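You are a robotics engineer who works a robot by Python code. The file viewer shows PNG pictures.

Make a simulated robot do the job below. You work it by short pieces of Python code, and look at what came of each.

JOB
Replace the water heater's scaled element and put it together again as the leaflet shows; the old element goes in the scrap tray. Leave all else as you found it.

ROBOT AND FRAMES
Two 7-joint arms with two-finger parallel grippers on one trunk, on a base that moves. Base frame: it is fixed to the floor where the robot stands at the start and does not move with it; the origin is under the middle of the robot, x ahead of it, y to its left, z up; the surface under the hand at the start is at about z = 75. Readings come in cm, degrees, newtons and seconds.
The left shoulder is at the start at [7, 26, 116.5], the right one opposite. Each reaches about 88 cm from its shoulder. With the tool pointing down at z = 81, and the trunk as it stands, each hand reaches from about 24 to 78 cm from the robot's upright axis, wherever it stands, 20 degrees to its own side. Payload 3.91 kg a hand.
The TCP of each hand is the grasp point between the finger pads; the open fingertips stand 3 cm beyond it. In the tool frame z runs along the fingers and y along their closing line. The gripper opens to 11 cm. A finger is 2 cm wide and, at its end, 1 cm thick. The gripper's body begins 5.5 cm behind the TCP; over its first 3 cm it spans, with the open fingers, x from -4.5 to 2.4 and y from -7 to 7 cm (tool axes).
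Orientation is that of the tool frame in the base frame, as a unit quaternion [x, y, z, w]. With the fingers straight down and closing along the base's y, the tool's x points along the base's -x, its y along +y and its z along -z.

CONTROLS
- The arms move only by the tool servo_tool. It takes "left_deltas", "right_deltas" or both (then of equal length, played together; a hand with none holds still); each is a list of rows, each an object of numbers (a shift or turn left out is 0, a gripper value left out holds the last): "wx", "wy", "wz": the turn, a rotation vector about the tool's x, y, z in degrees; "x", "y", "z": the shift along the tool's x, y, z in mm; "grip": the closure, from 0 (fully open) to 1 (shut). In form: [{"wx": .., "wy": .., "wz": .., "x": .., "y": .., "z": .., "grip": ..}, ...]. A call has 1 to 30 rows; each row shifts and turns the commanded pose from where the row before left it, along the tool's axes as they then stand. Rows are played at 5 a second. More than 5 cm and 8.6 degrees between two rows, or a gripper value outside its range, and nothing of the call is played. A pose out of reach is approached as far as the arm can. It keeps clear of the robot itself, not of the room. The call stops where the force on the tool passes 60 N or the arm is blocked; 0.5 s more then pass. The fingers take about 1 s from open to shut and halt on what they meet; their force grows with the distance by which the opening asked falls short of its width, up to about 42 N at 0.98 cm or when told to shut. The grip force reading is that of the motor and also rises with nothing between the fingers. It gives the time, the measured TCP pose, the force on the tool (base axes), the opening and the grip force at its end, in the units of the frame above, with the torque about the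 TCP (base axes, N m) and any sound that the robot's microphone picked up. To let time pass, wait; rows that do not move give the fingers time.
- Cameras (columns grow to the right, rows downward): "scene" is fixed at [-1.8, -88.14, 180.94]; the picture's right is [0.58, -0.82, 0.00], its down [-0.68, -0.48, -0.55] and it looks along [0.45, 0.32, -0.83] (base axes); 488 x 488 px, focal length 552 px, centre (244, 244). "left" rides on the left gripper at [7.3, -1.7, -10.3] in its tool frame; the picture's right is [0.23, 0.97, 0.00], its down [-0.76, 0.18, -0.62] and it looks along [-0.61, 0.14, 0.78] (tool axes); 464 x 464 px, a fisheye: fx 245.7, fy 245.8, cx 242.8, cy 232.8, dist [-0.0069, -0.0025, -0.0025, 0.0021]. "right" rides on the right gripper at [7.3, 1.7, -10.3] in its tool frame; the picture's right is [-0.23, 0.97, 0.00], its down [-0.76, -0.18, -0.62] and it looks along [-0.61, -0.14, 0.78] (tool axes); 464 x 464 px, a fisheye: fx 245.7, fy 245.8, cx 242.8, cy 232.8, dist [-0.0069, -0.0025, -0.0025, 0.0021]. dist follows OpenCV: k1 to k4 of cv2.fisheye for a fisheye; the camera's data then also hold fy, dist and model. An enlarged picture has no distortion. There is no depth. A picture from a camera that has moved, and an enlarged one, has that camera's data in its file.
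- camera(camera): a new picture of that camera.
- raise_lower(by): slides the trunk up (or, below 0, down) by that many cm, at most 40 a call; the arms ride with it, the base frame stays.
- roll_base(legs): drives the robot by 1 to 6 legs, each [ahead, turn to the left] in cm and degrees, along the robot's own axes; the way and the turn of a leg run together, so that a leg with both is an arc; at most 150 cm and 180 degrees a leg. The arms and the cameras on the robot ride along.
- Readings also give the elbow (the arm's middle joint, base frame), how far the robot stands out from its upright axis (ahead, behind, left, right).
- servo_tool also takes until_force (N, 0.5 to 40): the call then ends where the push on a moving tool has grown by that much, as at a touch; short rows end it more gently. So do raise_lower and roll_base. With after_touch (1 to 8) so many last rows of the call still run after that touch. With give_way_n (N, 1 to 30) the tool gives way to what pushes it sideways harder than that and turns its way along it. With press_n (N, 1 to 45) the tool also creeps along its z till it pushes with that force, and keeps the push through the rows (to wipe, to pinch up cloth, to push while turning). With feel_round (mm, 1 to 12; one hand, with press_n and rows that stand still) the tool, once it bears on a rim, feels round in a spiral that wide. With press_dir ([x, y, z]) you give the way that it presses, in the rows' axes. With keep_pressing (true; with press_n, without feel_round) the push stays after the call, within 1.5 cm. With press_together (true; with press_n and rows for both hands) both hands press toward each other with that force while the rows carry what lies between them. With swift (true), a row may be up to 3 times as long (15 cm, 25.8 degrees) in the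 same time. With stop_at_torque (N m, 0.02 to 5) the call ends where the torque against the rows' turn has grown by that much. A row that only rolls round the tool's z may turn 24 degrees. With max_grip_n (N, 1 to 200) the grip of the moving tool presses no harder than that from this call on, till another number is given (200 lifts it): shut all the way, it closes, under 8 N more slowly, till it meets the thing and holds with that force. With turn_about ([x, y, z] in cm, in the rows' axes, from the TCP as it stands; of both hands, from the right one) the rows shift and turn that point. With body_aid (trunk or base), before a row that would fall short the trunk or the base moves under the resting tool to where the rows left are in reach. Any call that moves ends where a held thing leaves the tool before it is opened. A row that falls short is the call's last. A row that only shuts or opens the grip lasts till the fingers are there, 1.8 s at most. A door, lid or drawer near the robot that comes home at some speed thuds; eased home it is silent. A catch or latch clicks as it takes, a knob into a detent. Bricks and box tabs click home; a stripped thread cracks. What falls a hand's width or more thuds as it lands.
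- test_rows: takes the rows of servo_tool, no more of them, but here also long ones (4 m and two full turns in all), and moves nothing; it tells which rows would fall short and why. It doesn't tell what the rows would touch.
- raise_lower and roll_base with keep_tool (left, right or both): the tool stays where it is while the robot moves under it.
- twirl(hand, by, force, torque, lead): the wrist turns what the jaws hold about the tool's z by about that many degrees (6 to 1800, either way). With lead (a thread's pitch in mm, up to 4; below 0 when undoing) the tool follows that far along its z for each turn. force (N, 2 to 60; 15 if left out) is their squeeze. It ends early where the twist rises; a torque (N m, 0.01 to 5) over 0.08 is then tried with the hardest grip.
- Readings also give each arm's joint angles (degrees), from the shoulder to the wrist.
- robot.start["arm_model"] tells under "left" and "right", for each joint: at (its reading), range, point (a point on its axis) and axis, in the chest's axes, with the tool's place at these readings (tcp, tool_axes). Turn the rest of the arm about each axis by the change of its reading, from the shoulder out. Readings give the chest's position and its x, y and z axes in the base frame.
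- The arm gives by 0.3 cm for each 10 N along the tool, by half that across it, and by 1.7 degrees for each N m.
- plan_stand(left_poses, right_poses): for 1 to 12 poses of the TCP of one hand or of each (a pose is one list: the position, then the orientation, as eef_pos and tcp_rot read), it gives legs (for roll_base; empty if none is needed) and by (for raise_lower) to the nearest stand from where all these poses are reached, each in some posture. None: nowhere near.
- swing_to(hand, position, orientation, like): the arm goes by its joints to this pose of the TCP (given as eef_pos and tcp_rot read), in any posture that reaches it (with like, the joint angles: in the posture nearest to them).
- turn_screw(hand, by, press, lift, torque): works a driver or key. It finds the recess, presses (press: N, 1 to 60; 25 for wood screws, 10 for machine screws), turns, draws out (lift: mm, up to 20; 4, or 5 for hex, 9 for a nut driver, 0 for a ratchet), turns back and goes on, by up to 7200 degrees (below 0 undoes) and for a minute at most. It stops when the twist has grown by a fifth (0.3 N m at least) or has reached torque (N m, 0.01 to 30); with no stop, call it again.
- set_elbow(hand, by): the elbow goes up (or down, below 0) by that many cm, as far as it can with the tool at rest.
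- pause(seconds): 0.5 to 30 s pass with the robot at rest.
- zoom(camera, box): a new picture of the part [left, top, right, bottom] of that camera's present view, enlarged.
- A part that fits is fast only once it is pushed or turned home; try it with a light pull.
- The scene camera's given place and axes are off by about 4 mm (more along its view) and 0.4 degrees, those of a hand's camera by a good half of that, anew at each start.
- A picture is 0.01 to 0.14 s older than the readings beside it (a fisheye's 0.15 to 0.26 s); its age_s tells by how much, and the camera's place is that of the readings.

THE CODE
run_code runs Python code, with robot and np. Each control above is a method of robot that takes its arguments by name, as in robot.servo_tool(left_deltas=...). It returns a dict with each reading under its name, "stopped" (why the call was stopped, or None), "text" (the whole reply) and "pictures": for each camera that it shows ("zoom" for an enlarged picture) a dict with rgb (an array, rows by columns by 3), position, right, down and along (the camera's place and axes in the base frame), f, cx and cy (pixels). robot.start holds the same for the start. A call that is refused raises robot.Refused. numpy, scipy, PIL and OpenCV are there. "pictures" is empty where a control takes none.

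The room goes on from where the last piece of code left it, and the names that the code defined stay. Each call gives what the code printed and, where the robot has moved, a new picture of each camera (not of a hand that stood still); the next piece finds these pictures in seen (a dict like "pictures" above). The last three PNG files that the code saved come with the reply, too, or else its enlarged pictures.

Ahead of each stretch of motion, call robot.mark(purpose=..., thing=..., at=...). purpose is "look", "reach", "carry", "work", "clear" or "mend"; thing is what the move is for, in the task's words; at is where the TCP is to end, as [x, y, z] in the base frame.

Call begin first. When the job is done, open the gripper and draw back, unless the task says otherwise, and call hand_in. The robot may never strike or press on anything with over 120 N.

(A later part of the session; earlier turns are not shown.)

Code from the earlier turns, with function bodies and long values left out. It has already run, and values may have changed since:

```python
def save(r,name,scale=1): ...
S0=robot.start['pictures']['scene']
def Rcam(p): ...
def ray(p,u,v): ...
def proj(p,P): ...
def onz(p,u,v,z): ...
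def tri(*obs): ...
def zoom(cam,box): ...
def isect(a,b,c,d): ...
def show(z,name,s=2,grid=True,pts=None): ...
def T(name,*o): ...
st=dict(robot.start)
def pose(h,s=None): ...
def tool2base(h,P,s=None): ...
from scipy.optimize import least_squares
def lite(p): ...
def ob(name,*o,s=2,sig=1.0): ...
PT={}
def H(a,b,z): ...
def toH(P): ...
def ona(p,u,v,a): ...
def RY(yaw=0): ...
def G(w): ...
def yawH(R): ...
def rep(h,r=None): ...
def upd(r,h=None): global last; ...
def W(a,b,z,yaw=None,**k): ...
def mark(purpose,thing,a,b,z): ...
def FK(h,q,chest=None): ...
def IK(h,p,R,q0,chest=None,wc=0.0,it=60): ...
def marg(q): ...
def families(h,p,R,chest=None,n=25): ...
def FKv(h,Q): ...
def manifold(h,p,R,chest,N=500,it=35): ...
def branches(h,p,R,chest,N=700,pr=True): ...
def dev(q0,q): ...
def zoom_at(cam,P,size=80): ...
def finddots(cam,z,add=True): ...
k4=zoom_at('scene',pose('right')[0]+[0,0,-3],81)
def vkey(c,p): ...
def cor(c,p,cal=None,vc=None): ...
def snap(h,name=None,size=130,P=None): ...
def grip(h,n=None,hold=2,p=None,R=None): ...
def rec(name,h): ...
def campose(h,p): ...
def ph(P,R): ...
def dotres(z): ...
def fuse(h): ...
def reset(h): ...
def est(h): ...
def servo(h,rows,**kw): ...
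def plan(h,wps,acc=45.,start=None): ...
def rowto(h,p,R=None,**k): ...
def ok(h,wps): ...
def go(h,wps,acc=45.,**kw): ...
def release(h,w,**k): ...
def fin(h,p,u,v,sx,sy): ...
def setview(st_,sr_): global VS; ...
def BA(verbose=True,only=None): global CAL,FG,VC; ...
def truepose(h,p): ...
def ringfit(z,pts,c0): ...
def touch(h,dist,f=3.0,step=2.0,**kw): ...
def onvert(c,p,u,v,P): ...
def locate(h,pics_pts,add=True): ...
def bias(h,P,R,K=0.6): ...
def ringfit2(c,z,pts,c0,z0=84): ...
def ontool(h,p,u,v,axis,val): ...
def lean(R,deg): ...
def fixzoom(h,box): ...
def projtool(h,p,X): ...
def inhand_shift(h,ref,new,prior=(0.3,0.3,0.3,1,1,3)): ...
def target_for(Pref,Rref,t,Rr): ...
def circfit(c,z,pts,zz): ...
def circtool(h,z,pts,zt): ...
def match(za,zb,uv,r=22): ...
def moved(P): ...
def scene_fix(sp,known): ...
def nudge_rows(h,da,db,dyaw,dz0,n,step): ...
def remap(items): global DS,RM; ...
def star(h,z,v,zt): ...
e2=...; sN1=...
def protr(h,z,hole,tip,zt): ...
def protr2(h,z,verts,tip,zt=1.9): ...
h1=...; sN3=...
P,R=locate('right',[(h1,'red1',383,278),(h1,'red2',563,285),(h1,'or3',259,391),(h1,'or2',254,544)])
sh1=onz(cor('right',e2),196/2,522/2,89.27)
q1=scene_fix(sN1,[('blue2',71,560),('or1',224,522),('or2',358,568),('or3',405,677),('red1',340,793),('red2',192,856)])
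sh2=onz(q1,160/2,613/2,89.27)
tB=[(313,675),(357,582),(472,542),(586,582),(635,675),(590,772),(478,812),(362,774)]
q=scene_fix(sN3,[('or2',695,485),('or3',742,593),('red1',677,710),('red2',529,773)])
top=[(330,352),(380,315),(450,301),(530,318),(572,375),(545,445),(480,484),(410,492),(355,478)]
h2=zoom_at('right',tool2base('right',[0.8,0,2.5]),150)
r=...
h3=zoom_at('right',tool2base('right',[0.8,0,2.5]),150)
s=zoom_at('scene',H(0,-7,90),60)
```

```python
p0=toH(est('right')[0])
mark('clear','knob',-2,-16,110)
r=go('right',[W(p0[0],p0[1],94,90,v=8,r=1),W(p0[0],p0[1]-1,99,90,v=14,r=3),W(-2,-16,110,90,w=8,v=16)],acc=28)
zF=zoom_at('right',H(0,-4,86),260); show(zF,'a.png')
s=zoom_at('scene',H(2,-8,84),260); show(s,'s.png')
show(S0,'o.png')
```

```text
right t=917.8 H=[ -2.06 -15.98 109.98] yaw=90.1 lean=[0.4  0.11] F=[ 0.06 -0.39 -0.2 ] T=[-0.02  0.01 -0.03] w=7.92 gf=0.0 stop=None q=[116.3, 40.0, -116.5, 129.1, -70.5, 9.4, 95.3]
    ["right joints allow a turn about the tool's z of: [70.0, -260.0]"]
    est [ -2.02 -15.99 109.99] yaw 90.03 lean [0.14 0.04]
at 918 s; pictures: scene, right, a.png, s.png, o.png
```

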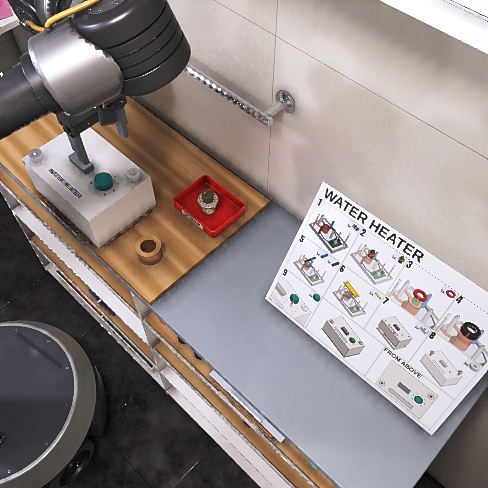

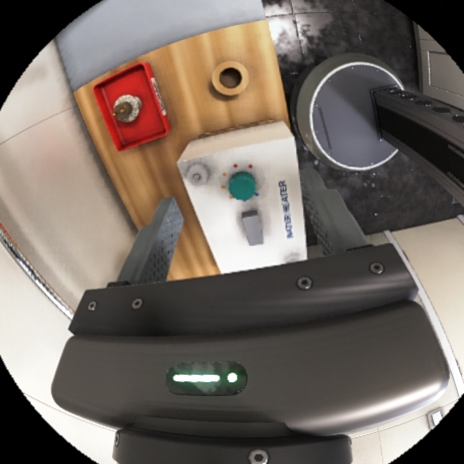

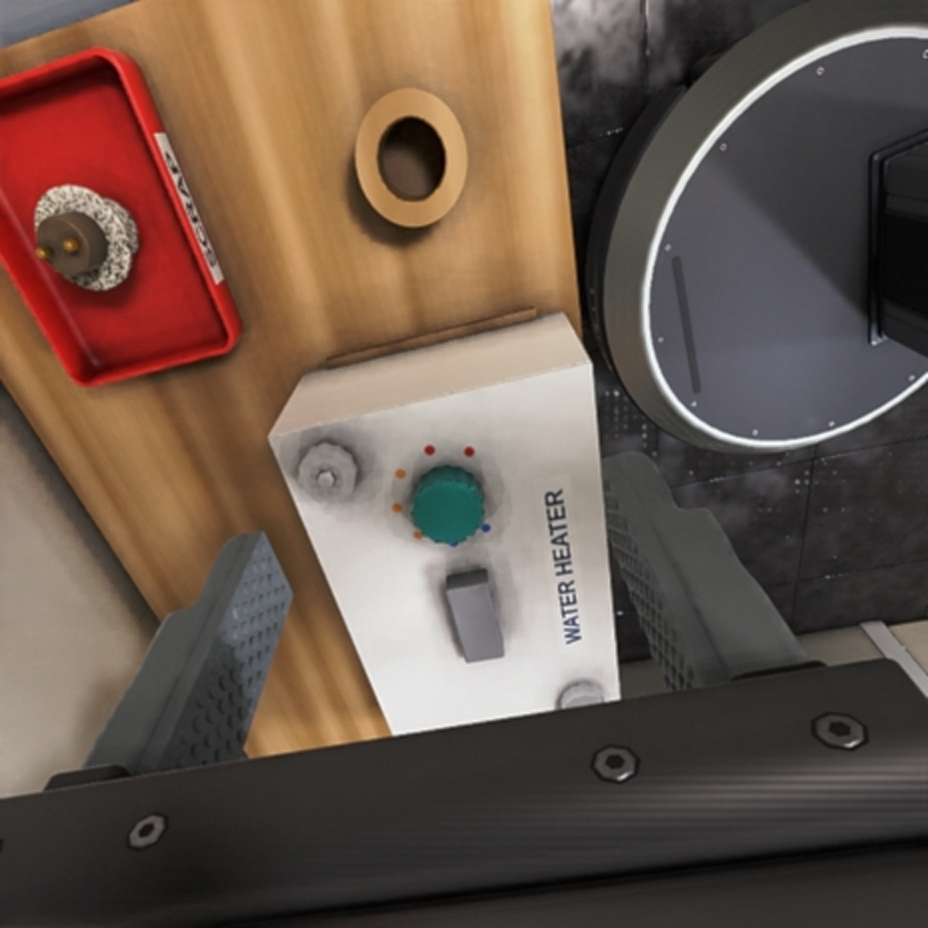

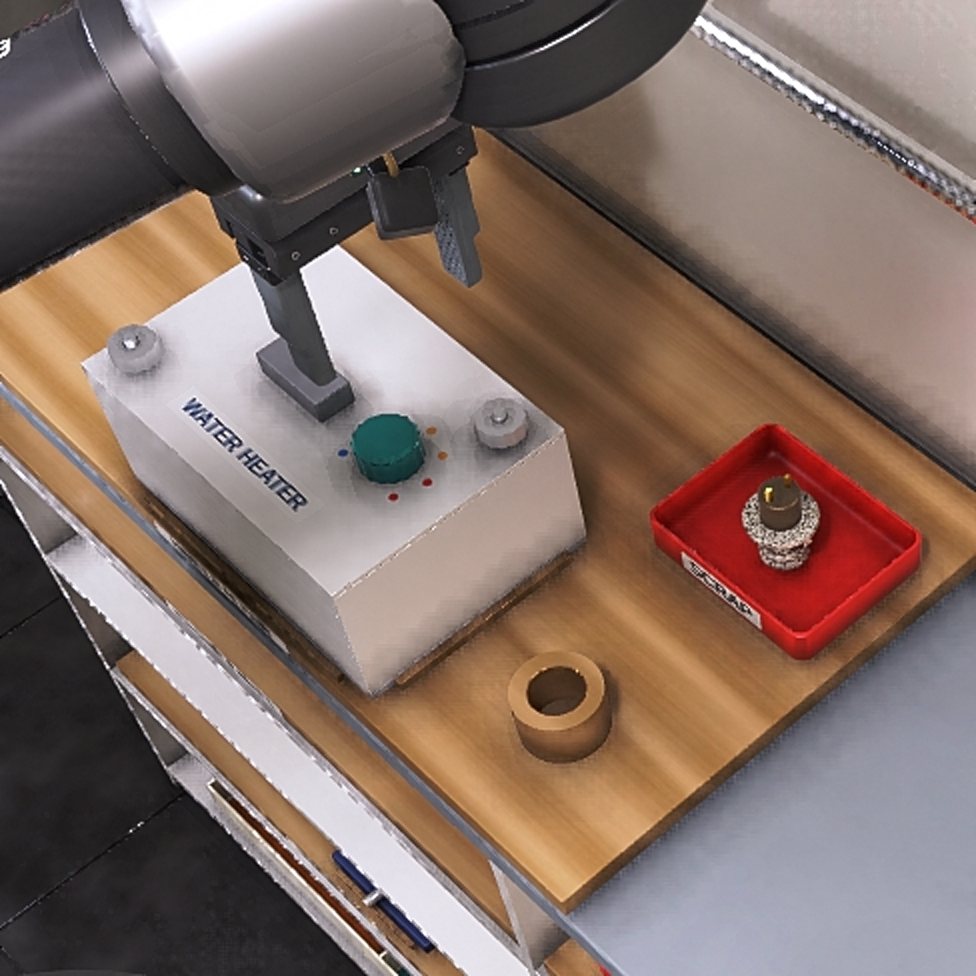

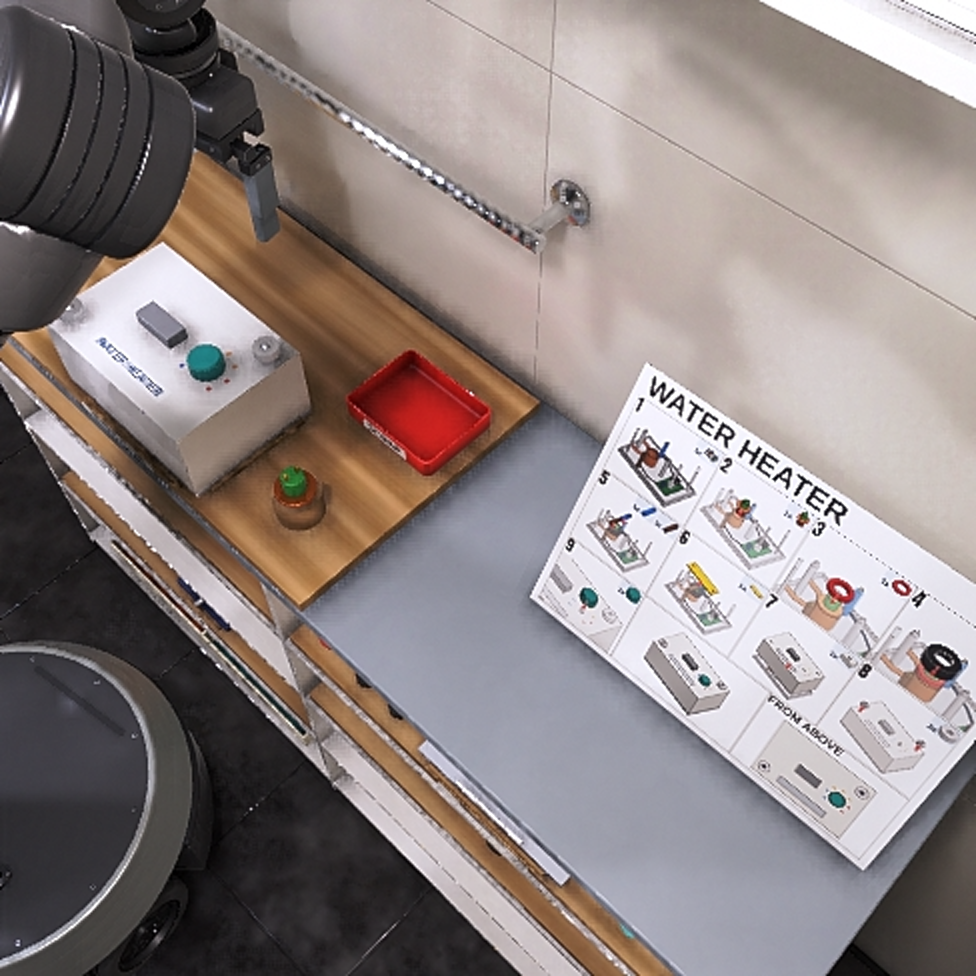

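```python
show(k4,'o.png')
c=onz(cor('scene',k4),244,244,88)
s=zoom_at('scene',c,81); show(s,'s.png')
s2=zoom_at('scene',H(-6,10,89),60); show(s2,'l.png')
print(st['left_gripper_width'],st['right_gripper_width'])
```

```text
4.48 7.92
at 918 s; pictures: o.png, s.png, l.png
```

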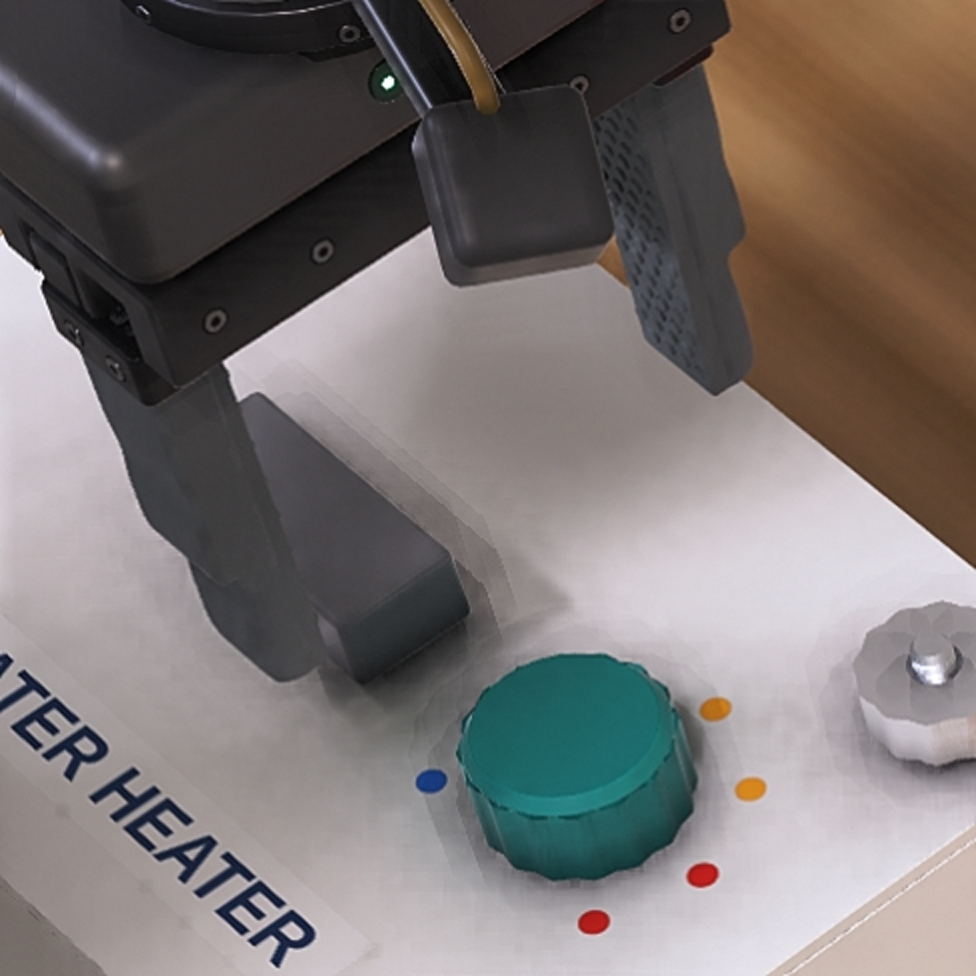

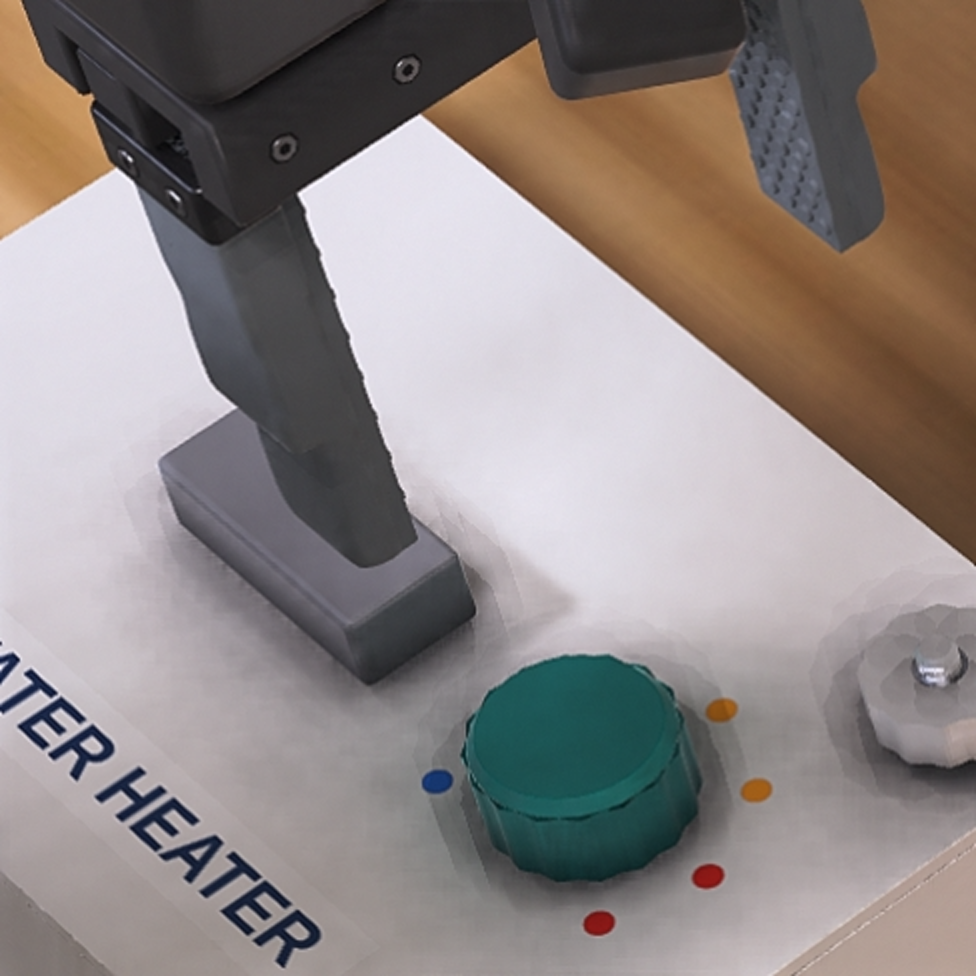

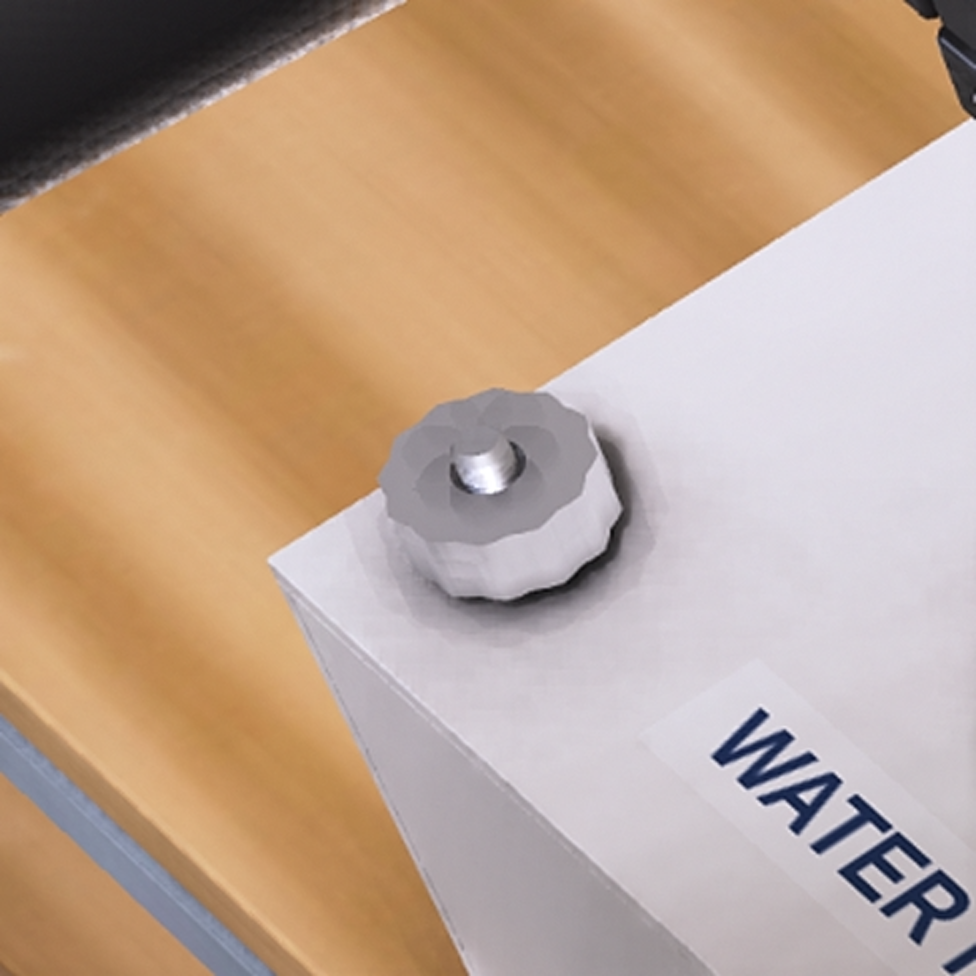

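Request:
hand_in()

```text
Handed in.
```

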